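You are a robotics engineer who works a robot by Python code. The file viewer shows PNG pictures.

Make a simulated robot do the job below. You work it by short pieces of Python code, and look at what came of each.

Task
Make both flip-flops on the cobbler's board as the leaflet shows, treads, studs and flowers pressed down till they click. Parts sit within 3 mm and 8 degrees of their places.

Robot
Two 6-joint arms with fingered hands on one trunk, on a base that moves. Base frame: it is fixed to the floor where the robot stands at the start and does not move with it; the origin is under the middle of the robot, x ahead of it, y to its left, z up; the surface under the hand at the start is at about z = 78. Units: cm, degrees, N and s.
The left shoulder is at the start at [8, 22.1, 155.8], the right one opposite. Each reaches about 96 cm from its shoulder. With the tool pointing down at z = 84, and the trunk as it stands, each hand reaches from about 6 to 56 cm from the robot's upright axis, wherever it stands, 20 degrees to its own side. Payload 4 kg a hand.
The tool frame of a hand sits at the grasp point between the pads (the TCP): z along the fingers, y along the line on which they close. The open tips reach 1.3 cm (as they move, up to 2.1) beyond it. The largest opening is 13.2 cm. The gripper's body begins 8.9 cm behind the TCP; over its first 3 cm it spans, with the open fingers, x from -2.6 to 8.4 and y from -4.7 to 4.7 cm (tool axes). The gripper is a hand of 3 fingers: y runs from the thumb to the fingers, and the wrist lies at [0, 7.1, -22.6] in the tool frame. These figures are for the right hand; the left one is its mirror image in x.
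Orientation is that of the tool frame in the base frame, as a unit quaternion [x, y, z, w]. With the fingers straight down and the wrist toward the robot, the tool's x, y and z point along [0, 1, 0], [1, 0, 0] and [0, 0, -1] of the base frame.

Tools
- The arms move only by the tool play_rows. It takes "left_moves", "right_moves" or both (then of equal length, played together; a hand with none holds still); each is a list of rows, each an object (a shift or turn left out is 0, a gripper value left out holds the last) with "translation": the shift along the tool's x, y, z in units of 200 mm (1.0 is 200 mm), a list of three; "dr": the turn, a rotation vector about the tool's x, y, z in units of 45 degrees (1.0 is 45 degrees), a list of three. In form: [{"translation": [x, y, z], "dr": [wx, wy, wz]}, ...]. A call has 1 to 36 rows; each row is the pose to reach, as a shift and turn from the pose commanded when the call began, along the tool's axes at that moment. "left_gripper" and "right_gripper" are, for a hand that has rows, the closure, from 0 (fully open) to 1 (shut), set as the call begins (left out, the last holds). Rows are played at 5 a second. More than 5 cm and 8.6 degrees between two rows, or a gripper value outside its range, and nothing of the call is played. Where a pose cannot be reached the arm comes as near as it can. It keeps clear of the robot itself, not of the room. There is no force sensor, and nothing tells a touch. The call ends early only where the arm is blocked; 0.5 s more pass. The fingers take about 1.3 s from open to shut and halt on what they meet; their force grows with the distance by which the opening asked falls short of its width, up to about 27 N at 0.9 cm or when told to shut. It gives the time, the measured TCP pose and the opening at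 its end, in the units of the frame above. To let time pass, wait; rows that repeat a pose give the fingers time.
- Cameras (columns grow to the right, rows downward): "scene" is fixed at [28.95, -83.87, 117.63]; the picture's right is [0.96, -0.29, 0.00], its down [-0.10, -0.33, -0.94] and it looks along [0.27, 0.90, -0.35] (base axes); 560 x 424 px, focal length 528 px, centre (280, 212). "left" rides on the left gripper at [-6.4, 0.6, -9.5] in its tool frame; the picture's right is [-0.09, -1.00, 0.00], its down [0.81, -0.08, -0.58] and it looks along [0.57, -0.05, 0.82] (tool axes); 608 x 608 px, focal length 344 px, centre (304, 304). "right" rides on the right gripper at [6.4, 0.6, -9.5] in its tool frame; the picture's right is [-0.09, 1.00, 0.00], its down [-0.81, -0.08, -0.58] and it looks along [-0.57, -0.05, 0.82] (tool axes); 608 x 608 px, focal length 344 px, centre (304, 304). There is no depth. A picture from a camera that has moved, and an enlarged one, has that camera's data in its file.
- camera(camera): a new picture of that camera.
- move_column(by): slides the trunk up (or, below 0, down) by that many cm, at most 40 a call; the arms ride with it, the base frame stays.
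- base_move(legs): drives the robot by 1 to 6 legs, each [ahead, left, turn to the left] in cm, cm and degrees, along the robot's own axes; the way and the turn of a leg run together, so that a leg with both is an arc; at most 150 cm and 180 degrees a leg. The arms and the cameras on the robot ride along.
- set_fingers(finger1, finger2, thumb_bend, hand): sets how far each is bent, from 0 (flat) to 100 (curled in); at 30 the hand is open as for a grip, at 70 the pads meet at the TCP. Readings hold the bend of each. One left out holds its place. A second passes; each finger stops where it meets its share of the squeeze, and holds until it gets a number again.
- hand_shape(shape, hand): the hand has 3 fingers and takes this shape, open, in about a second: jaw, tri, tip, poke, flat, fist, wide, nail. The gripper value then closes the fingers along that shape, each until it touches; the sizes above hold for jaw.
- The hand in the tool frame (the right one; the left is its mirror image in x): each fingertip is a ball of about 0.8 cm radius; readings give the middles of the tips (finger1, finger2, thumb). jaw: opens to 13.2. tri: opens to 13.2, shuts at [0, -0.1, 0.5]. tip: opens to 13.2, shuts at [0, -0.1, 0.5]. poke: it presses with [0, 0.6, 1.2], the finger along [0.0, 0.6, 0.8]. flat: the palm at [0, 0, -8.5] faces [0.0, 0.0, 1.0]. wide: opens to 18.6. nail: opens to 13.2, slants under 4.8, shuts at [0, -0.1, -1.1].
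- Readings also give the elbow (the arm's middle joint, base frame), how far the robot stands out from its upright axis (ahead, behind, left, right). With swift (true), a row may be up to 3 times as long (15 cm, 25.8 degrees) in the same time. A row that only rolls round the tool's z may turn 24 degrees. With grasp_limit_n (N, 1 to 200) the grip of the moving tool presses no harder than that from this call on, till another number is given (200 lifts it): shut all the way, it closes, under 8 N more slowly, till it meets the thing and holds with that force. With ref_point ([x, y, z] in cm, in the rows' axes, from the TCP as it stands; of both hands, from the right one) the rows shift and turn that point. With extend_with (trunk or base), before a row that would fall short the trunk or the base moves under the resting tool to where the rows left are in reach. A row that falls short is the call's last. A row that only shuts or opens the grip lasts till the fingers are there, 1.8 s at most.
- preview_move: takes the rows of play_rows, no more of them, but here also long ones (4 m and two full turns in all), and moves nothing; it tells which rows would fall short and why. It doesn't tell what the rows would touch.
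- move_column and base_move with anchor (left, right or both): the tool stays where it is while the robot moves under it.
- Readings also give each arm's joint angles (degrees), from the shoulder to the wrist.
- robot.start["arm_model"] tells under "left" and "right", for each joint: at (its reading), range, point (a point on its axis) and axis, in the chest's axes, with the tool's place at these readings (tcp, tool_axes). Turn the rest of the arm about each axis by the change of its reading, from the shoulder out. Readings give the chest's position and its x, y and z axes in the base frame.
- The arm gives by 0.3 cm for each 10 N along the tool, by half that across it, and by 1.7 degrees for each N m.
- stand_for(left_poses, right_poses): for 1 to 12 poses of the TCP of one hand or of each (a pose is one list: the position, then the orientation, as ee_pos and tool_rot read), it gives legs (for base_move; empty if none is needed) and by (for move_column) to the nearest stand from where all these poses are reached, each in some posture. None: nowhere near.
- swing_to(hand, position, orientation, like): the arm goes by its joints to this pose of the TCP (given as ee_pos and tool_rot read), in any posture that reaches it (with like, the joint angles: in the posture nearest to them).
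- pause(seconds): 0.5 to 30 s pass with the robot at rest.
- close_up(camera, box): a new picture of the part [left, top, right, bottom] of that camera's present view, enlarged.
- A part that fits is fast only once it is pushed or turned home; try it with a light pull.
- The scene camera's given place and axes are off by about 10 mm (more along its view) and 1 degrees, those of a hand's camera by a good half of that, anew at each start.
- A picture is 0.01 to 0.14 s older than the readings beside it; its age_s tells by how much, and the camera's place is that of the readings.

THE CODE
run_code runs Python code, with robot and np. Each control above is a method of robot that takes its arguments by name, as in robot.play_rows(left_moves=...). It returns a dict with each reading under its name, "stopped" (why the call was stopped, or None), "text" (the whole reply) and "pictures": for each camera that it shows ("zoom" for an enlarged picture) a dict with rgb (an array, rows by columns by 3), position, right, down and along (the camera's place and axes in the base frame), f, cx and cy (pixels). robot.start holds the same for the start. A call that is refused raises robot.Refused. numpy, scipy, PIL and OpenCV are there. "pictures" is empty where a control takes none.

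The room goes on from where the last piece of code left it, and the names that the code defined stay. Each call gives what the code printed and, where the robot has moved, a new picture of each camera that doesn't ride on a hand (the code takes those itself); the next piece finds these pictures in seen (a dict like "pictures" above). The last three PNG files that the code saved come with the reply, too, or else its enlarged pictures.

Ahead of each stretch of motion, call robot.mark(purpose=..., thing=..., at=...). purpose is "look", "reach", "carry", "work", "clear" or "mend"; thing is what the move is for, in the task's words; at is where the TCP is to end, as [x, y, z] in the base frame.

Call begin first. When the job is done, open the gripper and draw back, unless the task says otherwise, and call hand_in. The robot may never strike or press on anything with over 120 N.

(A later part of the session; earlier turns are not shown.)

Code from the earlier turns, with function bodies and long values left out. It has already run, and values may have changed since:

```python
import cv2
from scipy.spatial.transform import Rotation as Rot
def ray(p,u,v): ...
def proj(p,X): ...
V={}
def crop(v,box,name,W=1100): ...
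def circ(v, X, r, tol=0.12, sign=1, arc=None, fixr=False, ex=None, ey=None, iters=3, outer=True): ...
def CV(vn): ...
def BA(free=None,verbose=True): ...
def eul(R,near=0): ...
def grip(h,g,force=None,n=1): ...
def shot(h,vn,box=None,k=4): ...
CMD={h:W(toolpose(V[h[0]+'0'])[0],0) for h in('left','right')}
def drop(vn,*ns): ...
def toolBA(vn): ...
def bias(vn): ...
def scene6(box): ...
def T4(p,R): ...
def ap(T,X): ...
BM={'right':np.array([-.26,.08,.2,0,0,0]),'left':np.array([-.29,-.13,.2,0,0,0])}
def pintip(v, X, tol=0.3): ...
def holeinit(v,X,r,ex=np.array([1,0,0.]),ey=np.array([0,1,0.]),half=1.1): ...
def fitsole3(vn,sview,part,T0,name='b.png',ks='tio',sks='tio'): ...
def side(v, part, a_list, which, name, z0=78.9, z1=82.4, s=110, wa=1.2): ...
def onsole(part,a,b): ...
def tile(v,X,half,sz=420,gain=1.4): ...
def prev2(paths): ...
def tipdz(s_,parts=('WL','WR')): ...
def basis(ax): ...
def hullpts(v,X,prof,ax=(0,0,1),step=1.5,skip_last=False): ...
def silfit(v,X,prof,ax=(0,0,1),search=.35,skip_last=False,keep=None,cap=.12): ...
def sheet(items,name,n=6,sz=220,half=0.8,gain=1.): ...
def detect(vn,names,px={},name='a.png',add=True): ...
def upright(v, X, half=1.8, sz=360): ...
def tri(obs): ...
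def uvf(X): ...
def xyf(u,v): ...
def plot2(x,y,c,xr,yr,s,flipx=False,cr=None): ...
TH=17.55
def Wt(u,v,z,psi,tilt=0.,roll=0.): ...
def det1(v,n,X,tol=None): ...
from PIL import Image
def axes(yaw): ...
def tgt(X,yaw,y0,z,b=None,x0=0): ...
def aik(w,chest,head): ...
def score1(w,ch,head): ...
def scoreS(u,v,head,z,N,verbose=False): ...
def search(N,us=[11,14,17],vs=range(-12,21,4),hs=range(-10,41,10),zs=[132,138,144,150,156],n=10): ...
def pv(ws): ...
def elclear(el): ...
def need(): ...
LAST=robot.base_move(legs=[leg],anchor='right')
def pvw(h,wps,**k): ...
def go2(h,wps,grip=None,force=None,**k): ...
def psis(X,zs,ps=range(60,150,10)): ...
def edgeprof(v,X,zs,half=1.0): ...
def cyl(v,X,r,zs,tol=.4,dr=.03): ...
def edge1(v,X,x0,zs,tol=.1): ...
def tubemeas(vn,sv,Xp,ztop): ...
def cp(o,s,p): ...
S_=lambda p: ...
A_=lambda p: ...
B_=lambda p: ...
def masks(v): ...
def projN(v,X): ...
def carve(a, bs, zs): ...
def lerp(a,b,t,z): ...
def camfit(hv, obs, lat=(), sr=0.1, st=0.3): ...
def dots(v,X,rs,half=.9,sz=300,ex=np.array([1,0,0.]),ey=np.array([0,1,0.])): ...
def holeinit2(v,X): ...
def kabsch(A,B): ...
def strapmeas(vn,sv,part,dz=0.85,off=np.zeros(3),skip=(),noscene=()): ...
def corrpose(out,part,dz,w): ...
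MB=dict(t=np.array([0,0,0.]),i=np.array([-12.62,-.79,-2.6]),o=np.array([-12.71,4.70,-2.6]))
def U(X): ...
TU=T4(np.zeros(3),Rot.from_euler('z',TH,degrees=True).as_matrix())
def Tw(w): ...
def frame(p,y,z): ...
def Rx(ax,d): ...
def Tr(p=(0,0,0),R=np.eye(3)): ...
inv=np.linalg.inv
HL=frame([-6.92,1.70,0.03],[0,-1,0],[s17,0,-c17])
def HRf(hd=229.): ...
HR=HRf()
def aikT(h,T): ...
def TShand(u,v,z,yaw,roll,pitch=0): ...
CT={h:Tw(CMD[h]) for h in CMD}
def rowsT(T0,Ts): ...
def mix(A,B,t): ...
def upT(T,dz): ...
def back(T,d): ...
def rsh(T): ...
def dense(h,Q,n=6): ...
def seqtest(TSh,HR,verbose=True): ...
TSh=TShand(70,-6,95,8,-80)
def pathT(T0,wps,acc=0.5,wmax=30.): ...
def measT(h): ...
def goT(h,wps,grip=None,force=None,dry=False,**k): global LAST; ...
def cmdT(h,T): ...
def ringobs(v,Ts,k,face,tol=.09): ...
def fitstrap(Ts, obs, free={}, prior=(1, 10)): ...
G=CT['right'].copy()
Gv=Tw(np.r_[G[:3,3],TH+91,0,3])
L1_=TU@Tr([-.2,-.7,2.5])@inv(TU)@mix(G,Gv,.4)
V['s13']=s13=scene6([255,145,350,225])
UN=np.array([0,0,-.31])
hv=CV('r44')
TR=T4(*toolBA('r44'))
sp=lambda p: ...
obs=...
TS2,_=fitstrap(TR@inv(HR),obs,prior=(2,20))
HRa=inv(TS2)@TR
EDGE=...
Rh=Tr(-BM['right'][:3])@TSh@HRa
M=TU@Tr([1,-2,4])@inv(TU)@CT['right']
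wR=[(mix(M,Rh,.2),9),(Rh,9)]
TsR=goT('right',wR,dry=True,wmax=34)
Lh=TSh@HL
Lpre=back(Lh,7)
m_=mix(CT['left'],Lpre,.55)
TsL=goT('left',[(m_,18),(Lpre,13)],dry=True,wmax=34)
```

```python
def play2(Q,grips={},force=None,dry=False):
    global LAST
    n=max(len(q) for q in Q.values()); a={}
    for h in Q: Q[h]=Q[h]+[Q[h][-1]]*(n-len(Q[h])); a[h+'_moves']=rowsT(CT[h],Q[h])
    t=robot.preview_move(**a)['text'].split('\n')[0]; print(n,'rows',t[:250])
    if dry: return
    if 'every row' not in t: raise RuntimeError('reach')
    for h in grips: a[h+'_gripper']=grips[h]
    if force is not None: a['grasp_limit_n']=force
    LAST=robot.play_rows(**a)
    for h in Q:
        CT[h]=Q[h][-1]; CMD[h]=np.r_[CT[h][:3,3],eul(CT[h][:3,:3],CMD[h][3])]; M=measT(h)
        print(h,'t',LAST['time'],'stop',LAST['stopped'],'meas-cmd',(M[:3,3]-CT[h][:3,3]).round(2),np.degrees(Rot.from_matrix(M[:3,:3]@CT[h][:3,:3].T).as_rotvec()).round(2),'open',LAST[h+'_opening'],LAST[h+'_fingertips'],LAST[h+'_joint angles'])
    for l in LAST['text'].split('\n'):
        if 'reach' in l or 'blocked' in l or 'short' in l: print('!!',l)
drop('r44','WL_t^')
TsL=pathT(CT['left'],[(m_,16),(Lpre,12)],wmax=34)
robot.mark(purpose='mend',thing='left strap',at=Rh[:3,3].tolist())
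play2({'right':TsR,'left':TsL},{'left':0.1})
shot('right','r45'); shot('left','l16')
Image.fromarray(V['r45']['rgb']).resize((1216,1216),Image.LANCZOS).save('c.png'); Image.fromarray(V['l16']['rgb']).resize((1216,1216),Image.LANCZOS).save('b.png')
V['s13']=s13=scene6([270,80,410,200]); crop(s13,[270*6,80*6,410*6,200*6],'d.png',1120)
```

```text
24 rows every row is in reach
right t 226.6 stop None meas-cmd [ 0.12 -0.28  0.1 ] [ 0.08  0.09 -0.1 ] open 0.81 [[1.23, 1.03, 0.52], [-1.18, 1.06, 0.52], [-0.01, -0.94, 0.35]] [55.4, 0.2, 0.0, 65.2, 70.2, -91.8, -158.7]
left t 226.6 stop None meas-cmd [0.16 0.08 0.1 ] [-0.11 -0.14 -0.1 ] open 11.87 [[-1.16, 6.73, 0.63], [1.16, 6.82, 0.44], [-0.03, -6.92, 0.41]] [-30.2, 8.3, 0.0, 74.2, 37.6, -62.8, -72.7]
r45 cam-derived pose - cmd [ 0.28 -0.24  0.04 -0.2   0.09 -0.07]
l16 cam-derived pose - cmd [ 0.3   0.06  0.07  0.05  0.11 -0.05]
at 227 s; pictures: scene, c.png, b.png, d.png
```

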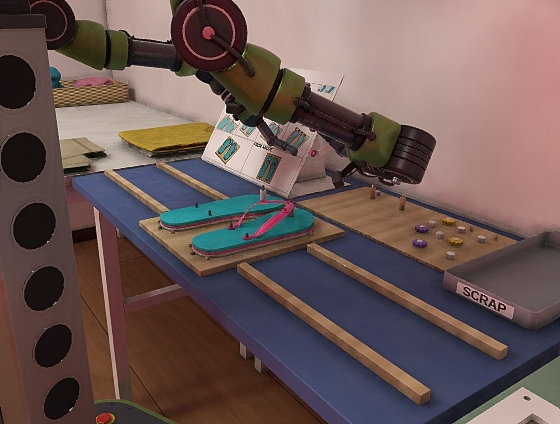

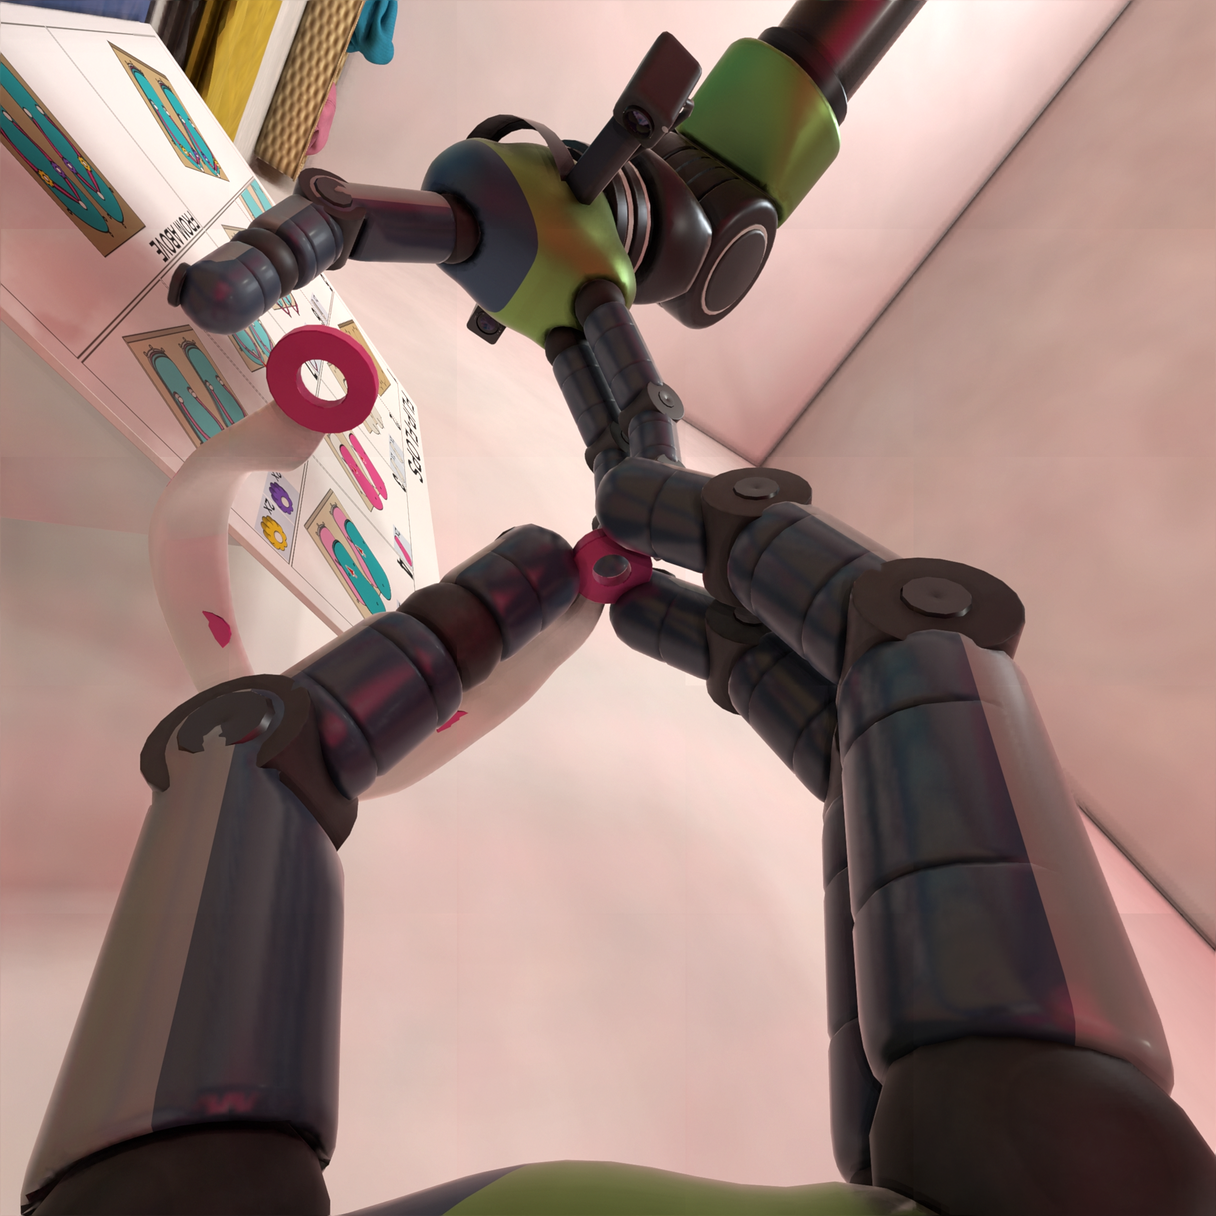

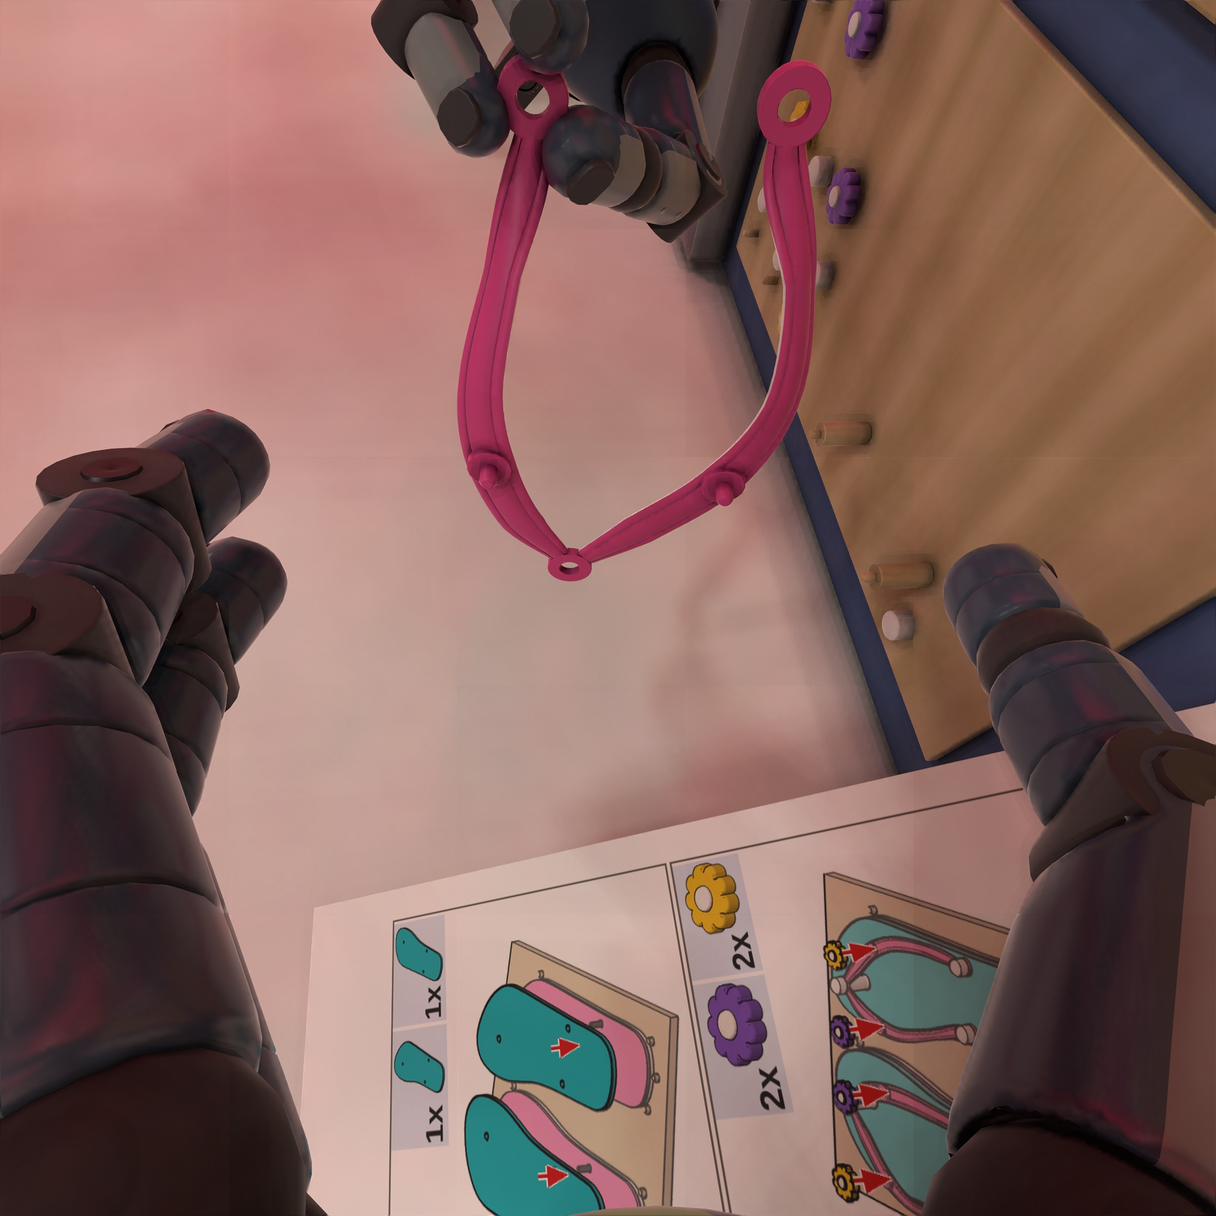

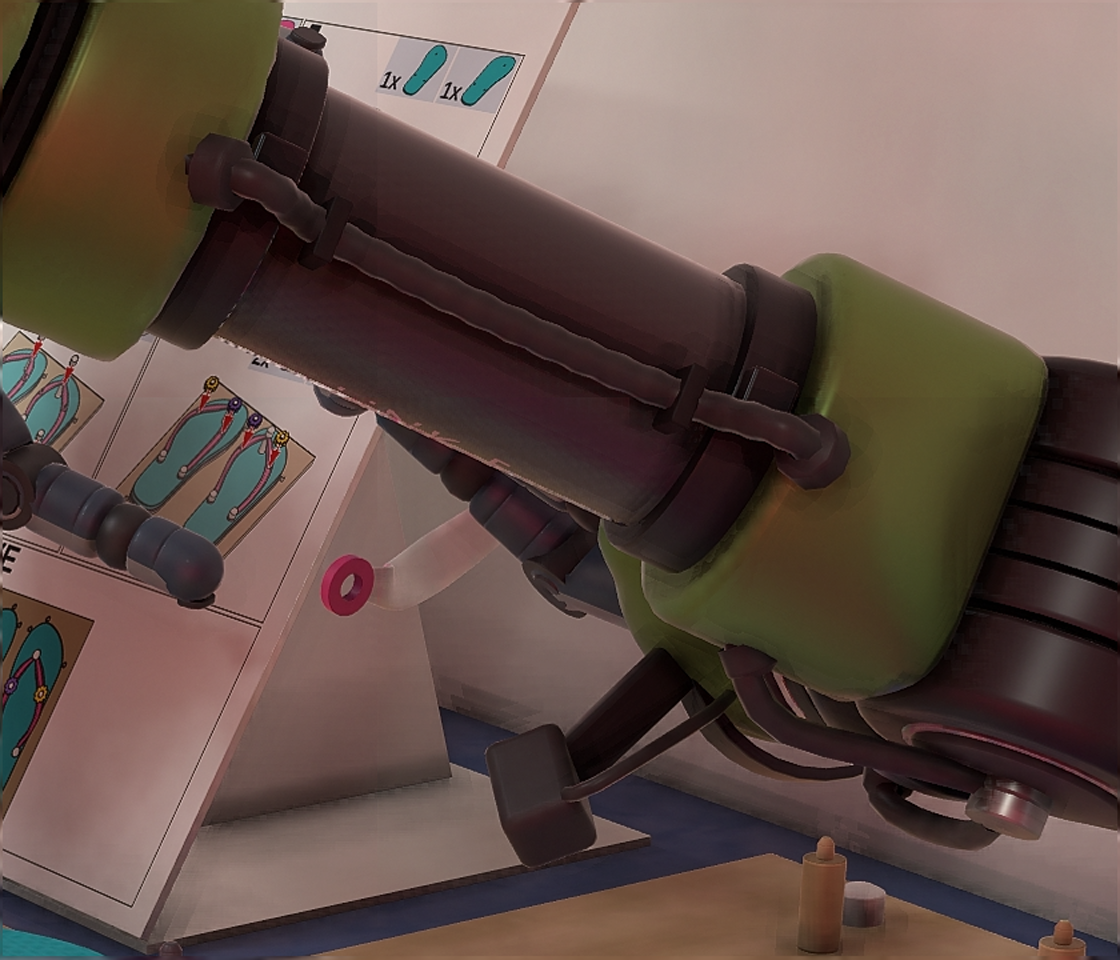

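```python
hl=CV('l16'); hr=CV('r45')
def ringuv(v,Ts,k,face,px=None,r=.34,tol=.08):
    X=ap(Ts,MB[k]+[0,0,face])
    if px is not None:
        d=ray(v,*px); n=Ts[:3,2]; X=v['position']+d*((X-v['position'])@n)/(d@n)
    a=circ(v,X,r,tol=tol,sign=0,fixr=True,ex=Ts[:3,0],ey=Ts[:3,1]); return a['uv'],dots(v,a['X'],[(a['X'],.34),(a['X'],.75)],.9,200,Ts[:3,0],Ts[:3,1])
def fitviews(Ts,items,free,n=2):
    for it in range(n):
        obs=[];ims=[]
        for nm,v,k,face,px in items:
            uv,im=ringuv(v,Ts,k,face,px); obs.append((nm,v,MB[k]+[0,0,face],uv,.02)); ims.append(im)
        Ts,dc=fitstrap(Ts,obs,free,prior=(2,20))
    Image.fromarray(np.hstack(ims)).save('a.png'); return Ts
d2=lambda *p: np.array(p,float)*2+.5
TS3=fitviews(TSh,[('l',hl,'i',0,d2(533,98)),('l',hl,'o',0,d2(793,106)),('l',hl,'t',0,d2(569,567)),('r',hr,'o',-.31,d2(321,379)),('r',hr,'i',-.31,d2(611,570))],{'r':.1})
for k,px in (('pi',d2(489,481)),('po',d2(725,499))): print(k,proj(hl,ap(TS3,MB[k]))-px)
TL=T4(*toolBA('l16')); print((inv(TL)@TS3@HL).round(2)); print(bias('l16'))
```

```text
x [ 0.4  -0.77 -0.93 -2.34  2.76 -2.57  0.03  0.   -0.05] res [ 0.8  2.7  0.7 -2.6 -1.6 -0.1  0.2 -0.4 -0.3  0.4]
x [ 0.09 -0.05 -0.03 -0.67 -0.08 -0.88 -0.01  0.1  -0.01] res [ 0.5 -0.1 -0.5 -0.  -0.  -0.   0.4  0.  -0.4 -0.1]
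pi [-6.366 -1.898]
po [-1.948 -4.081]
[[ 1.    0.06 -0.07 -0.44]
 [-0.06  1.    0.01 -0.5 ]
 [ 0.07 -0.01  1.    7.48]
 [ 0.    0.    0.    1.  ]]
[ 0.302  0.062  0.069  0.048  0.11  -0.048]
at 227 s; pictures: a.png
```

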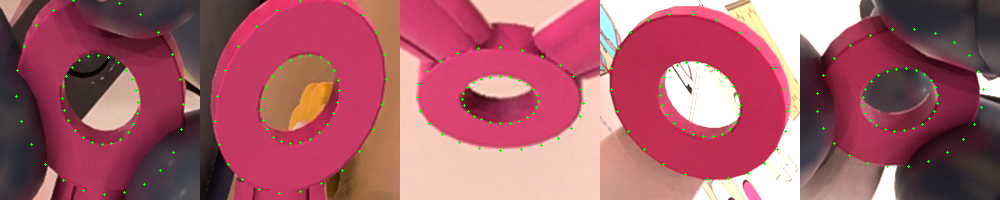

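```python
BM['left']=np.array([.2,.03,.05,0,0,0.])
GL=Tr(-BM['left'][:3])@TS3@HL
robot.mark(purpose='mend',thing='left strap',at=GL[:3,3].tolist())
goT('left',[(back(GL,2.5),7),(GL,3.5)],grip=0.22)
shot('right','r46'); shot('left','l17')
Image.fromarray(V['r46']['rgb']).resize((1216,1216),Image.LANCZOS).save('c.png'); Image.fromarray(V['l17']['rgb']).resize((1216,1216),Image.LANCZOS).save('b.png')
```

```text
10 rows every row is in reach (20, 'st')
left t 228.9 stop None meas-cmd [ 0.09 -0.09  0.2 ] [ 0.08 -0.17 -0.26] open 10.3 [[-1.31, 5.88, 0.47], [1.22, 6.02, 0.49], [0.07, -6.11, 0.38]] [-36.7, 19.4, 0.0, 55.4, 41.3, -57.9, -74.2]
r46 cam-derived pose - cmd [ 0.15 -0.14  0.16 -0.34  0.06 -0.24]
l17 cam-derived pose - cmd [ 0.21 -0.01 -0.01 -0.15  0.13 -0.09]
at 229 s; pictures: scene, c.png, b.png
```

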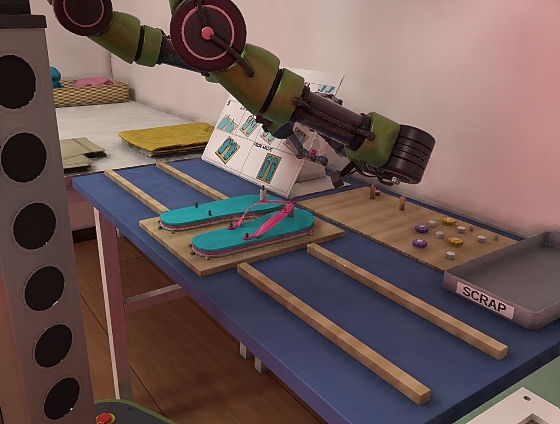

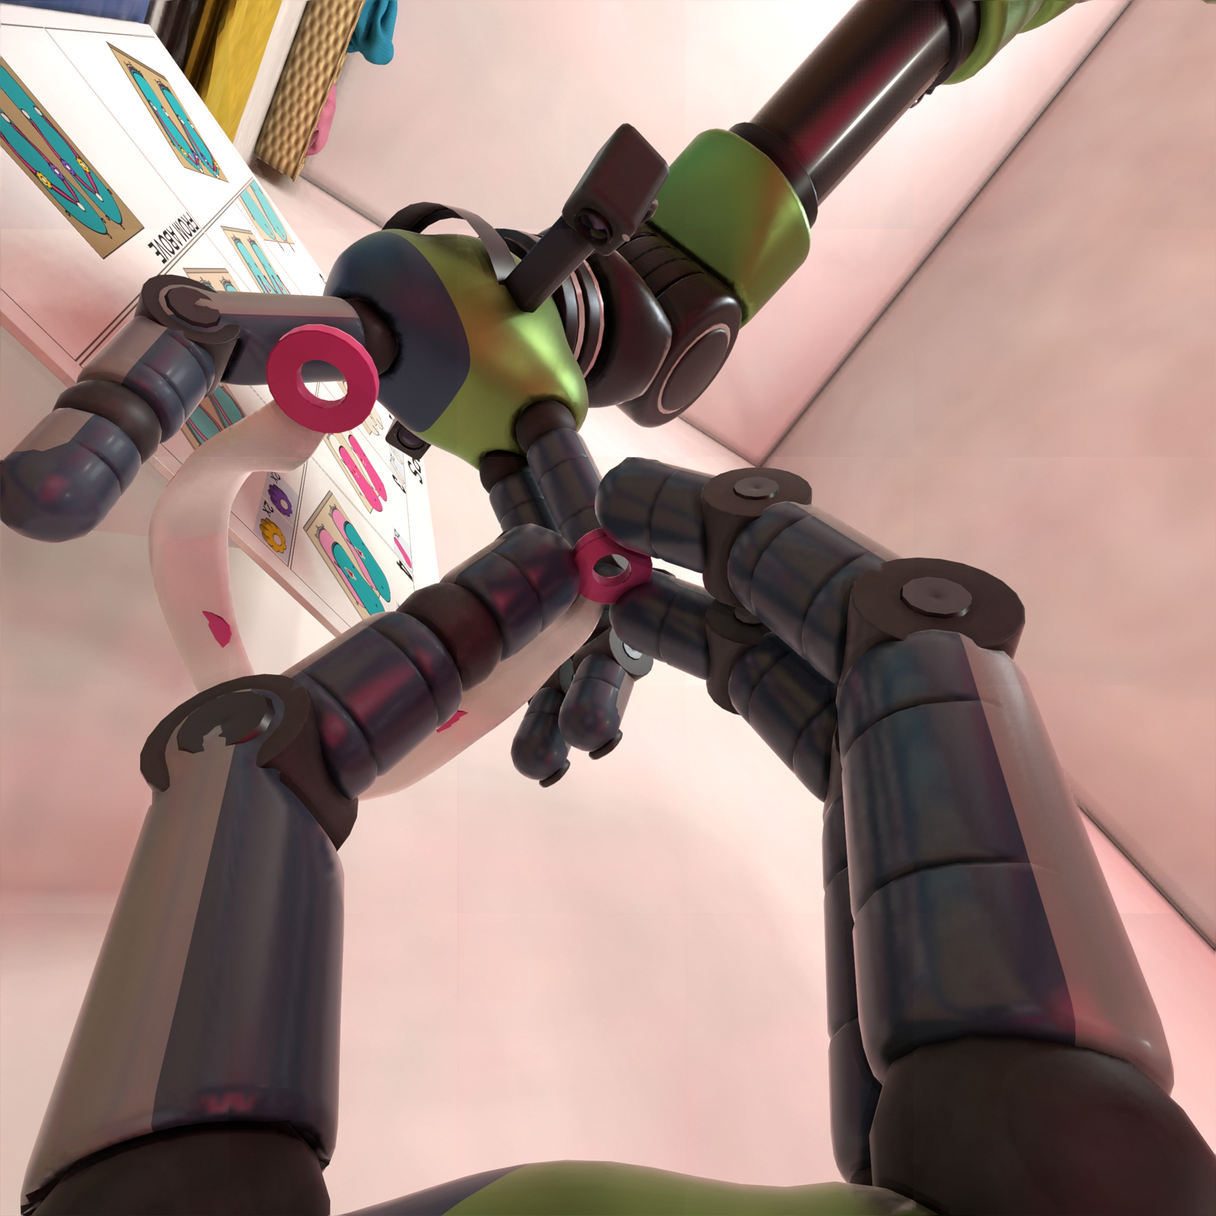

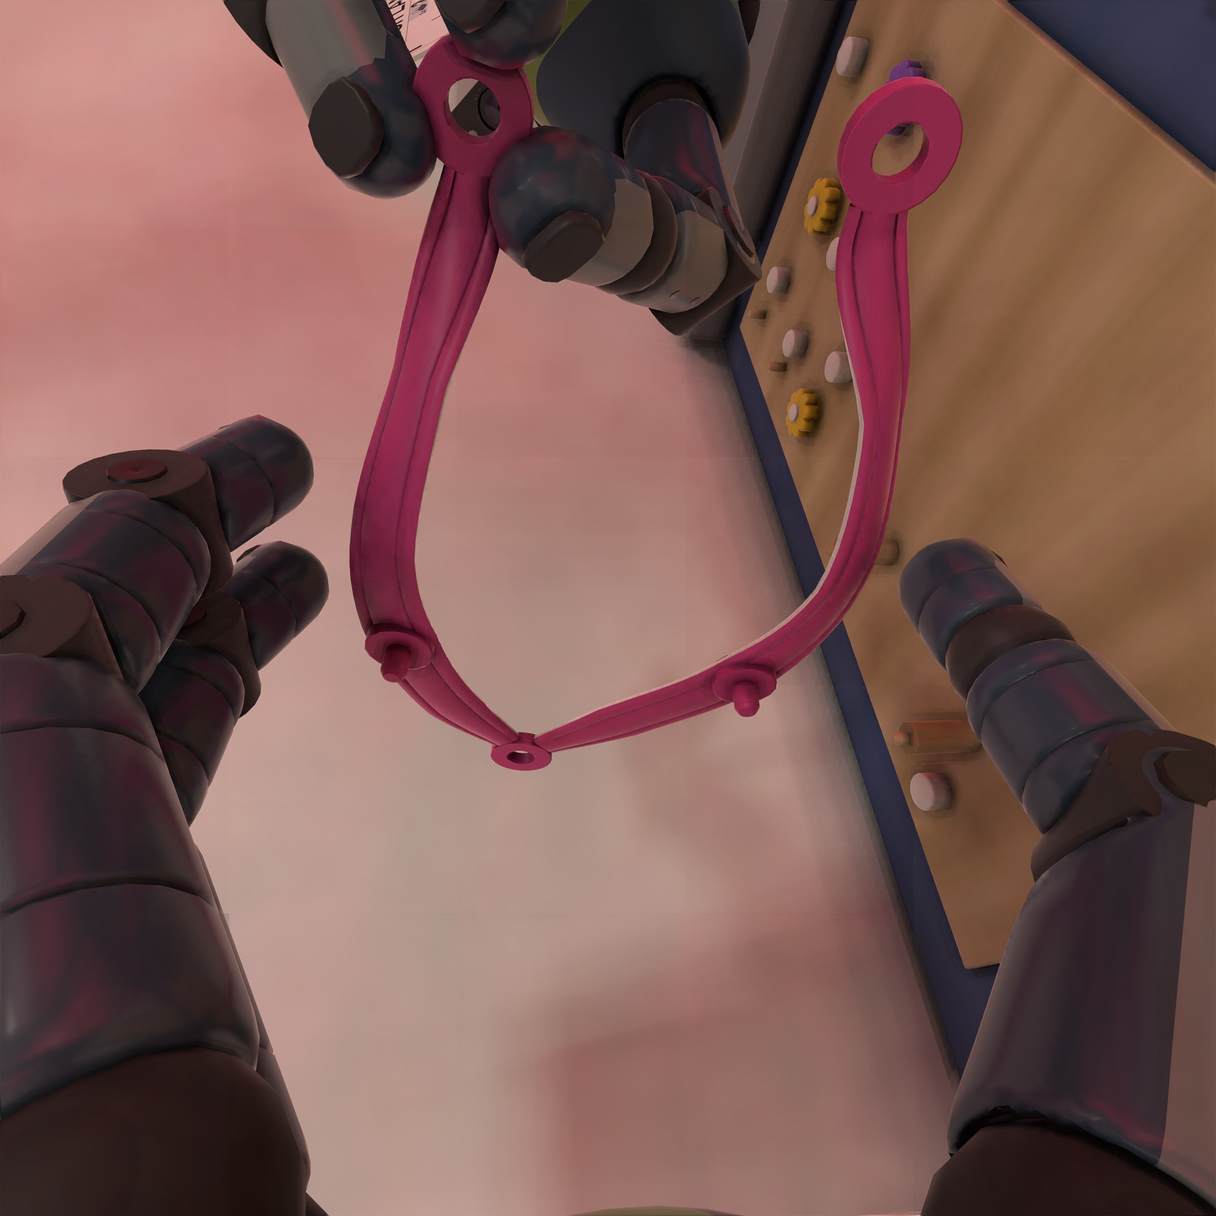

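```python
hl2=CV('l17'); hr=CV('r46')
TS4=fitviews(TS3,[('l',hl2,'i',0,d2(473,108)),('l',hl2,'o',0,d2(898,150)),('l',hl2,'t',0,d2(521,757)),('r',hr,'o',-.31,d2(321,379)),('l0',hl,'t',0,d2(569,567)),('l0',hl,'i',0,d2(533,98)),('l0',hl,'o',0,d2(793,106))],{'r':.1,'l0':.1})
TL=T4(*toolBA('l17')); D=inv(TS4)@TL; print(D.round(3)); print(HL.round(3))
for t in LAST['left_fingertips']: print(ap(D,np.array(t)).round(2))
for t in [[-1.2,4.77,.55],[1.2,5.06,.5],[0,-5.08,.37]]: print('closed',ap(D,np.array(t)).round(2))
```

```text
x [-0.13  0.12 -0.02  0.07  0.1   0.01 -0.04  0.01 -0.14 -0.11  0.1  -0.02] res [-0.   0.2  0.1  0.2 -0.5 -0.5 -0.2 -0.2  0.4  0.6 -0.1 -0.1 -0.2 -0.3]
x [ 0.01 -0.   -0.    0.22  0.16  0.05 -0.03  0.01 -0.14 -0.11  0.1  -0.02] res [-0.   0.2  0.1  0.2 -0.5 -0.5 -0.2 -0.1  0.4  0.6 -0.2 -0.1 -0.1 -0.3]
[[ 0.957 -0.005  0.289 -6.852]
 [-0.003 -1.    -0.008  1.715]
 [ 0.289  0.007 -0.957 -0.167]
 [ 0.     0.     0.     1.   ]]
[[ 0.956  0.     0.292 -6.92 ]
 [ 0.    -1.     0.     1.7  ]
 [ 0.292  0.    -0.956  0.03 ]
 [ 0.     0.     0.     1.   ]]
[-8.   -4.16 -0.95]
[-5.58 -4.31 -0.24]
[-6.64  7.82 -0.55]
closed [-7.87 -3.06 -1.01]
closed [-5.59 -3.35 -0.26]
closed [-6.72  6.79 -0.56]
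at 229 s; pictures: a.png
```

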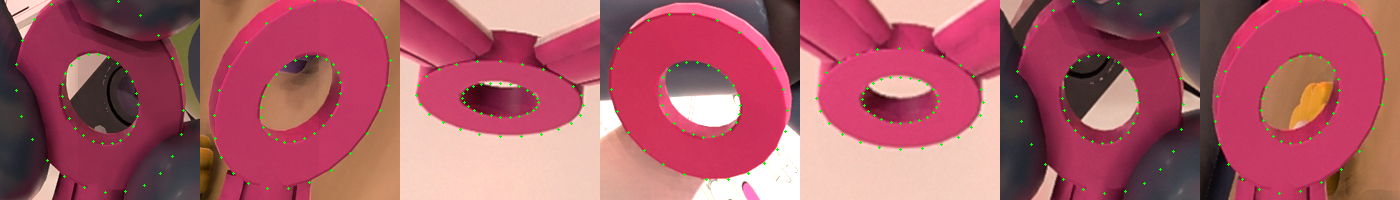

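```python
MBL=dict(MB); MBR={k:v*[1,-1,1] for k,v in MBL.items()}
def tipsin(Ts,vn,tips,mirror=False):
    D=inv(Ts)@T4(*toolBA(vn)); print(vn,[(ap(D,np.array(t))*[1,-1 if mirror else 1,1]).round(2).tolist() for t in tips]); return D
MB=MBR
Ta=fitviews(TU@Tr([56.7,-12.6,85.3]),[('h',CV('r35'),'i',0,d2(729,133)),('h',CV('r35'),'o',0,d2(312,166)),('h',CV('r35'),'t',0,d2(675,742))],{})
tipsin(Ta,'r35',[[1.2,4.77,.6],[-1.16,5.06,.5],[-.12,-5.08,.35]],True)
MB=MBL
Tb=fitviews(TU@Tr([82.3,-8.3,81.6]),[('h',CV('r39'),'i',0,d2(356,138)),('h',CV('r39'),'o',0,d2(799,101)),('h',CV('r39'),'t',0,d2(535,757))],{})
tipsin(Tb,'r39',[[1.24,5.14,.45],[-1.21,4.64,.53],[-.02,-5.01,.45]]);
```

```text
x [ 0.04 -0.04 -0.02  0.9   1.4  -0.79] res [ 0. -0.  0.  0. -0.  0.]
x [ 0.   -0.    0.01 -0.1  -0.19 -0.03] res [-0.  0. -0. -0.  0. -0.]
r35 [[-7.85, -3.15, -1.13], [-5.64, -3.49, -0.31], [-6.55, 6.66, -0.25]]
x [ 0.04  0.03 -0.   -1.39  0.85  2.73] res [-0. -0. -0.  0.  0.  0.]
x [ 0.01 -0.   -0.01  0.08  0.1   0.04] res [ 0.  0.  0. -0. -0.  0.]
r39 [[-7.81, 6.75, -1.01], [-5.43, 6.37, -0.33], [-5.99, -3.31, -1.05]]
at 229 s; pictures: a.png
```

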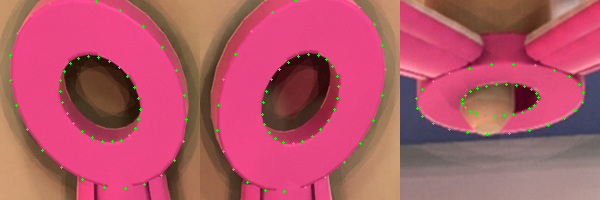

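```python
goT('left',[(back(CT['left'],.13),.8)],grip=0.42,force=7)
shot('left','l18'); Image.fromarray(V['l18']['rgb']).resize((1216,1216),Image.LANCZOS).save('b.png')
hl3=CV('l18')
def autofit(vn,Ts,keys='iot'):
    v=CV(vn); items=[]
    for k in keys:
        X=holeinit(v,ap(Ts,MB[k]),.34,Ts[:3,0],Ts[:3,1],half=.9); items.append(('l',v,k,0,proj(v,X)))
    return fitviews(Ts,items,{})
TS5=autofit('l18',TS4); D=tipsin(TS5,'l18',LAST['left_fingertips'])
```

```text
4 rows every row is in reach (20, 'st')
left t 230.4 stop None meas-cmd [ 0.17 -0.15  0.07] [ 0.08 -0.18 -0.11] open 7.99 [[-1.24, 4.83, 0.5], [1.19, 4.99, 0.51], [-0.05, -5.05, 0.37]] [-36.6, 19.4, 0.0, 55.6, 41.2, -57.9, -74.2]
l18 cam-derived pose - cmd [ 0.18  0.    0.09 -0.17  0.33 -0.05]
x [-0.14  0.01  0.03 -2.23 -0.97 -0.22] res [-0. -0. -0.  0.  0.  0.]
x [-0.01  0.    0.   -2.08 -1.35 -0.55] res [-0. -0. -0.  0.  0.  0.]
l18 [[-7.81, -3.19, -1.29], [-5.49, -3.39, -0.57], [-6.76, 6.63, -0.03]]
at 230 s; pictures: scene, b.png, a.png
```

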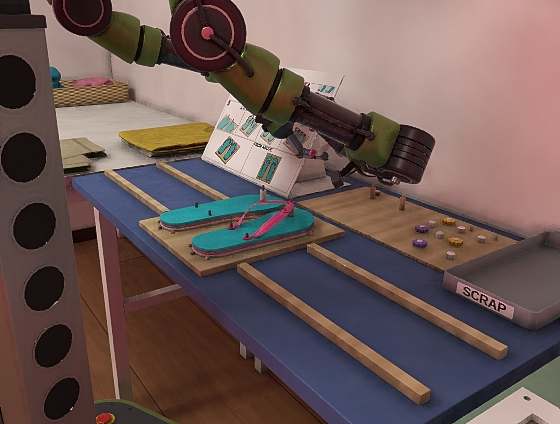

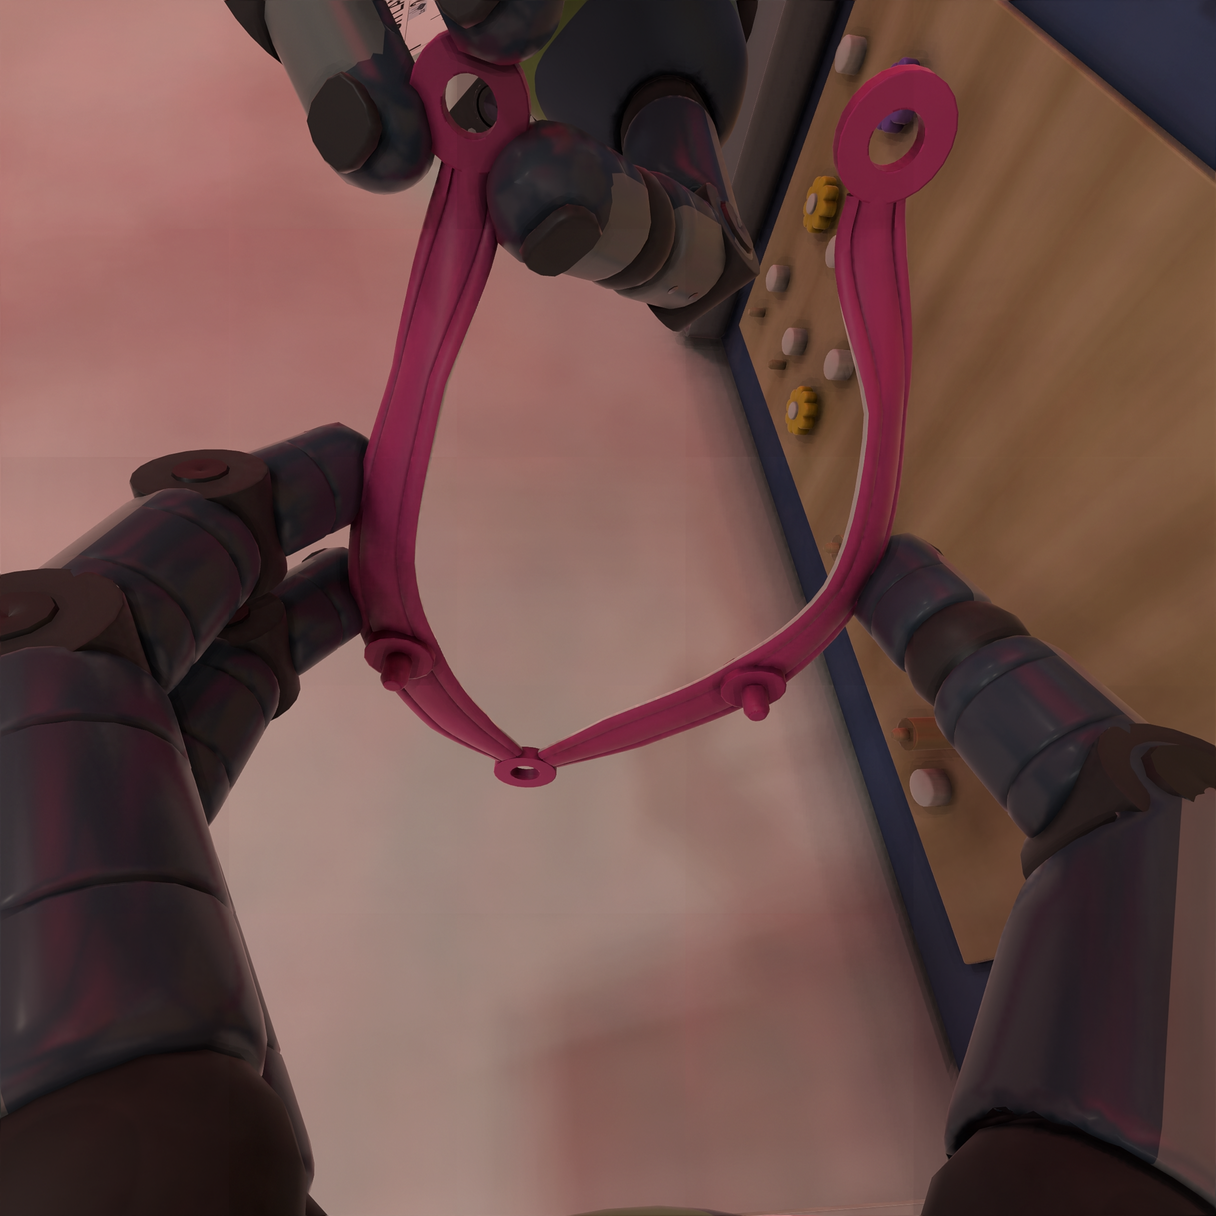

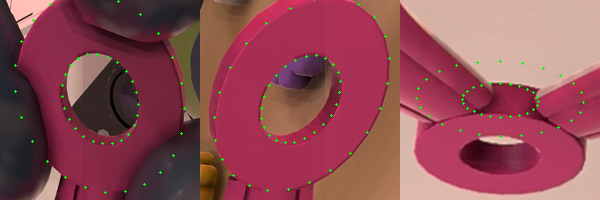

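```python
shot('right','r47'); hr=CV('r47')
Image.fromarray(V['r47']['rgb']).resize((1216,1216),Image.LANCZOS).save('c.png')
TS5=fitviews(TS4,[('l',hl3,'i',0,d2(470,103)),('l',hl3,'o',0,d2(894,138)),('l',hl3,'t',0,d2(525,773))],{})
D=tipsin(TS5,'l18',LAST['left_fingertips'])
for k,px in (('pi',d2(393,680)),('po',d2(757,712))): print(k,proj(hl3,ap(TS5,MB[k]))-px)
for k,px in (('pi',d2(392,671)),('po',d2(748,708))): print(k,proj(hl2,ap(TS4,MB[k]))-px)
print(proj(hr,ap(TS5,MB['o']+UN))/2, proj(hr,ap(TS4,MB['o']+UN))/2)
```

```text
r47 cam-derived pose - cmd [ 0.14 -0.12  0.17 -0.33  0.07 -0.24]
x [-0.51  0.54  0.08 -2.11 -1.26  2.63] res [ 0.1  0.3  0.1 -0.3 -0.2 -0. ]
x [ 0.03 -0.03 -0.01  0.29  0.33 -0.26] res [ 0.1  0.2  0.1 -0.2 -0.1 -0. ]
l18 [[-7.82, -3.17, -1.29], [-5.47, -3.38, -0.69], [-6.58, 6.68, -0.54]]
pi [-2.386  5.821]
po [ 1.135 -8.354]
pi [-5.855 -2.391]
po [-5.405 -1.88 ]
[323.895 375.784] [312.461 378.179]
at 230 s; pictures: c.png, a.png
```

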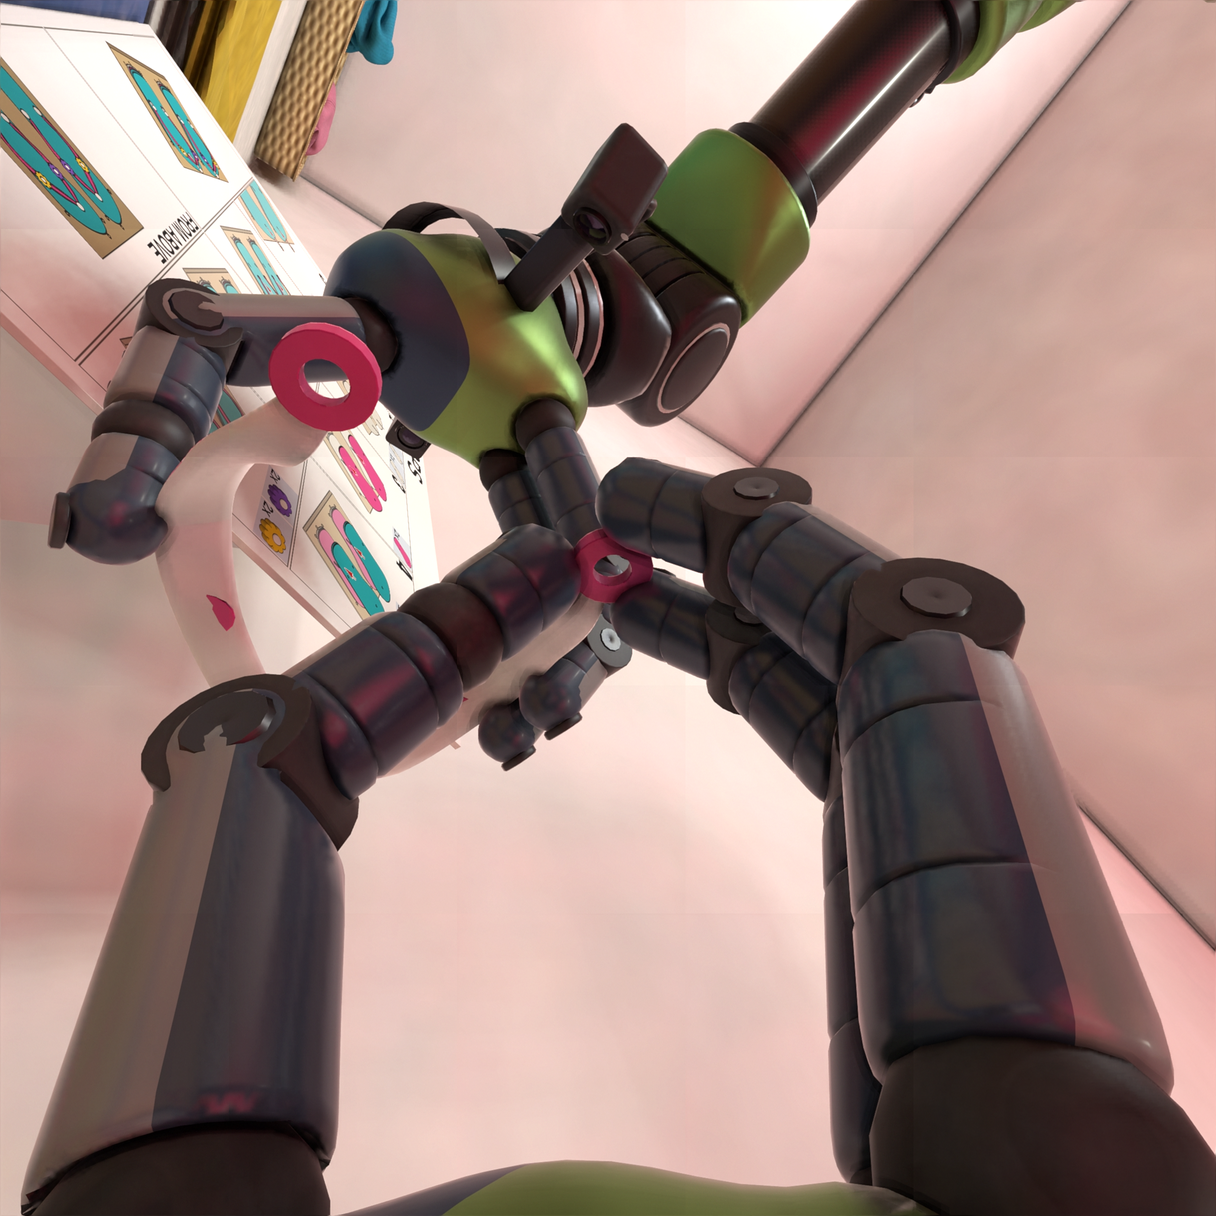

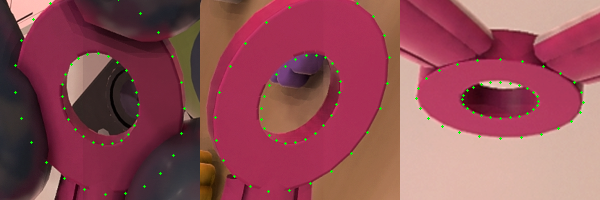

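```python
goT('right',[(CT['right'],1)],grip=0.78)
shot('left','l19'); Image.fromarray(V['l19']['rgb']).resize((1216,1216),Image.LANCZOS).save('b.png')
def trackfit(vn,vn0,Ts,keys='iot'):
    # follow the ring holes from view vn0 to vn by template matching
    v=CV(vn); v0=CV(vn0); items=[]
    for k in keys:
        X=ap(Ts,MB[k]); uv=proj(v0,X); r=int(.8*v0['f']/((X-v0['position'])@v0['along'])); x,y=int(uv[0]),int(uv[1])
        f=lambda im:cv2.copyMakeBorder((np.log(im[...,0]+10.)-np.log(im[...,1]+10.)).clip(0,.8).astype(np.float32),300,300,300,300,cv2.BORDER_REPLICATE)
        t=f(v0['rgb'])[300+y-r:300+y+r,300+x-r:300+x+r]; S=f(v['rgb'])[300+y-r-90:300+y+r+90,300+x-r-90:300+x+r+90]
        m_=cv2.minMaxLoc(cv2.matchTemplate(S,t,cv2.TM_CCOEFF_NORMED)); d=np.array(m_[3])-90; print(k,d,round(m_[1],2),end='; '); items.append(('l',v,k,0,uv+d))
    Tn=T4(*toolBA(vn))@inv(T4(*toolBA(vn0)))@Ts
    return fitviews(Tn,items,{})
TS6=trackfit('l19','l18',TS5); D=tipsin(TS6,'l19',LAST['left_fingertips']); print(LAST['time'])
```

```text
3 rows every row is in reach (24, 'q6')
right t 231.8 stop None meas-cmd [ 0.14 -0.1   0.19] [ 0.08  0.09 -0.1 ] open 2.88 [[1.19, 2.28, 0.58], [-1.18, 2.25, 0.61], [-0.04, -2.42, 0.34]] [55.3, -0.1, 0.0, 65.6, 70.3, -91.8, -158.6]
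l19 cam-derived pose - cmd [ 0.2  -0.02  0.12 -0.15  0.24 -0.07]
i [-14   1] 0.81; o [ 3 -5] 0.97; t [  3 -11] 0.98; x [ 0.1  -0.14 -0.06  2.33  2.48 -0.93] res [ 0.1  0.3  0.1 -0.3 -0.2 -0. ]
x [ 0.   -0.    0.    0.19  0.09  0.21] res [ 0.1  0.5  0.1 -0.4 -0.2 -0. ]
l19 [[-7.92, -3.09, -1.02], [-5.58, -3.32, -0.38], [-6.47, 6.75, -0.84]]
231.8
at 232 s; pictures: scene, b.png, a.png
```

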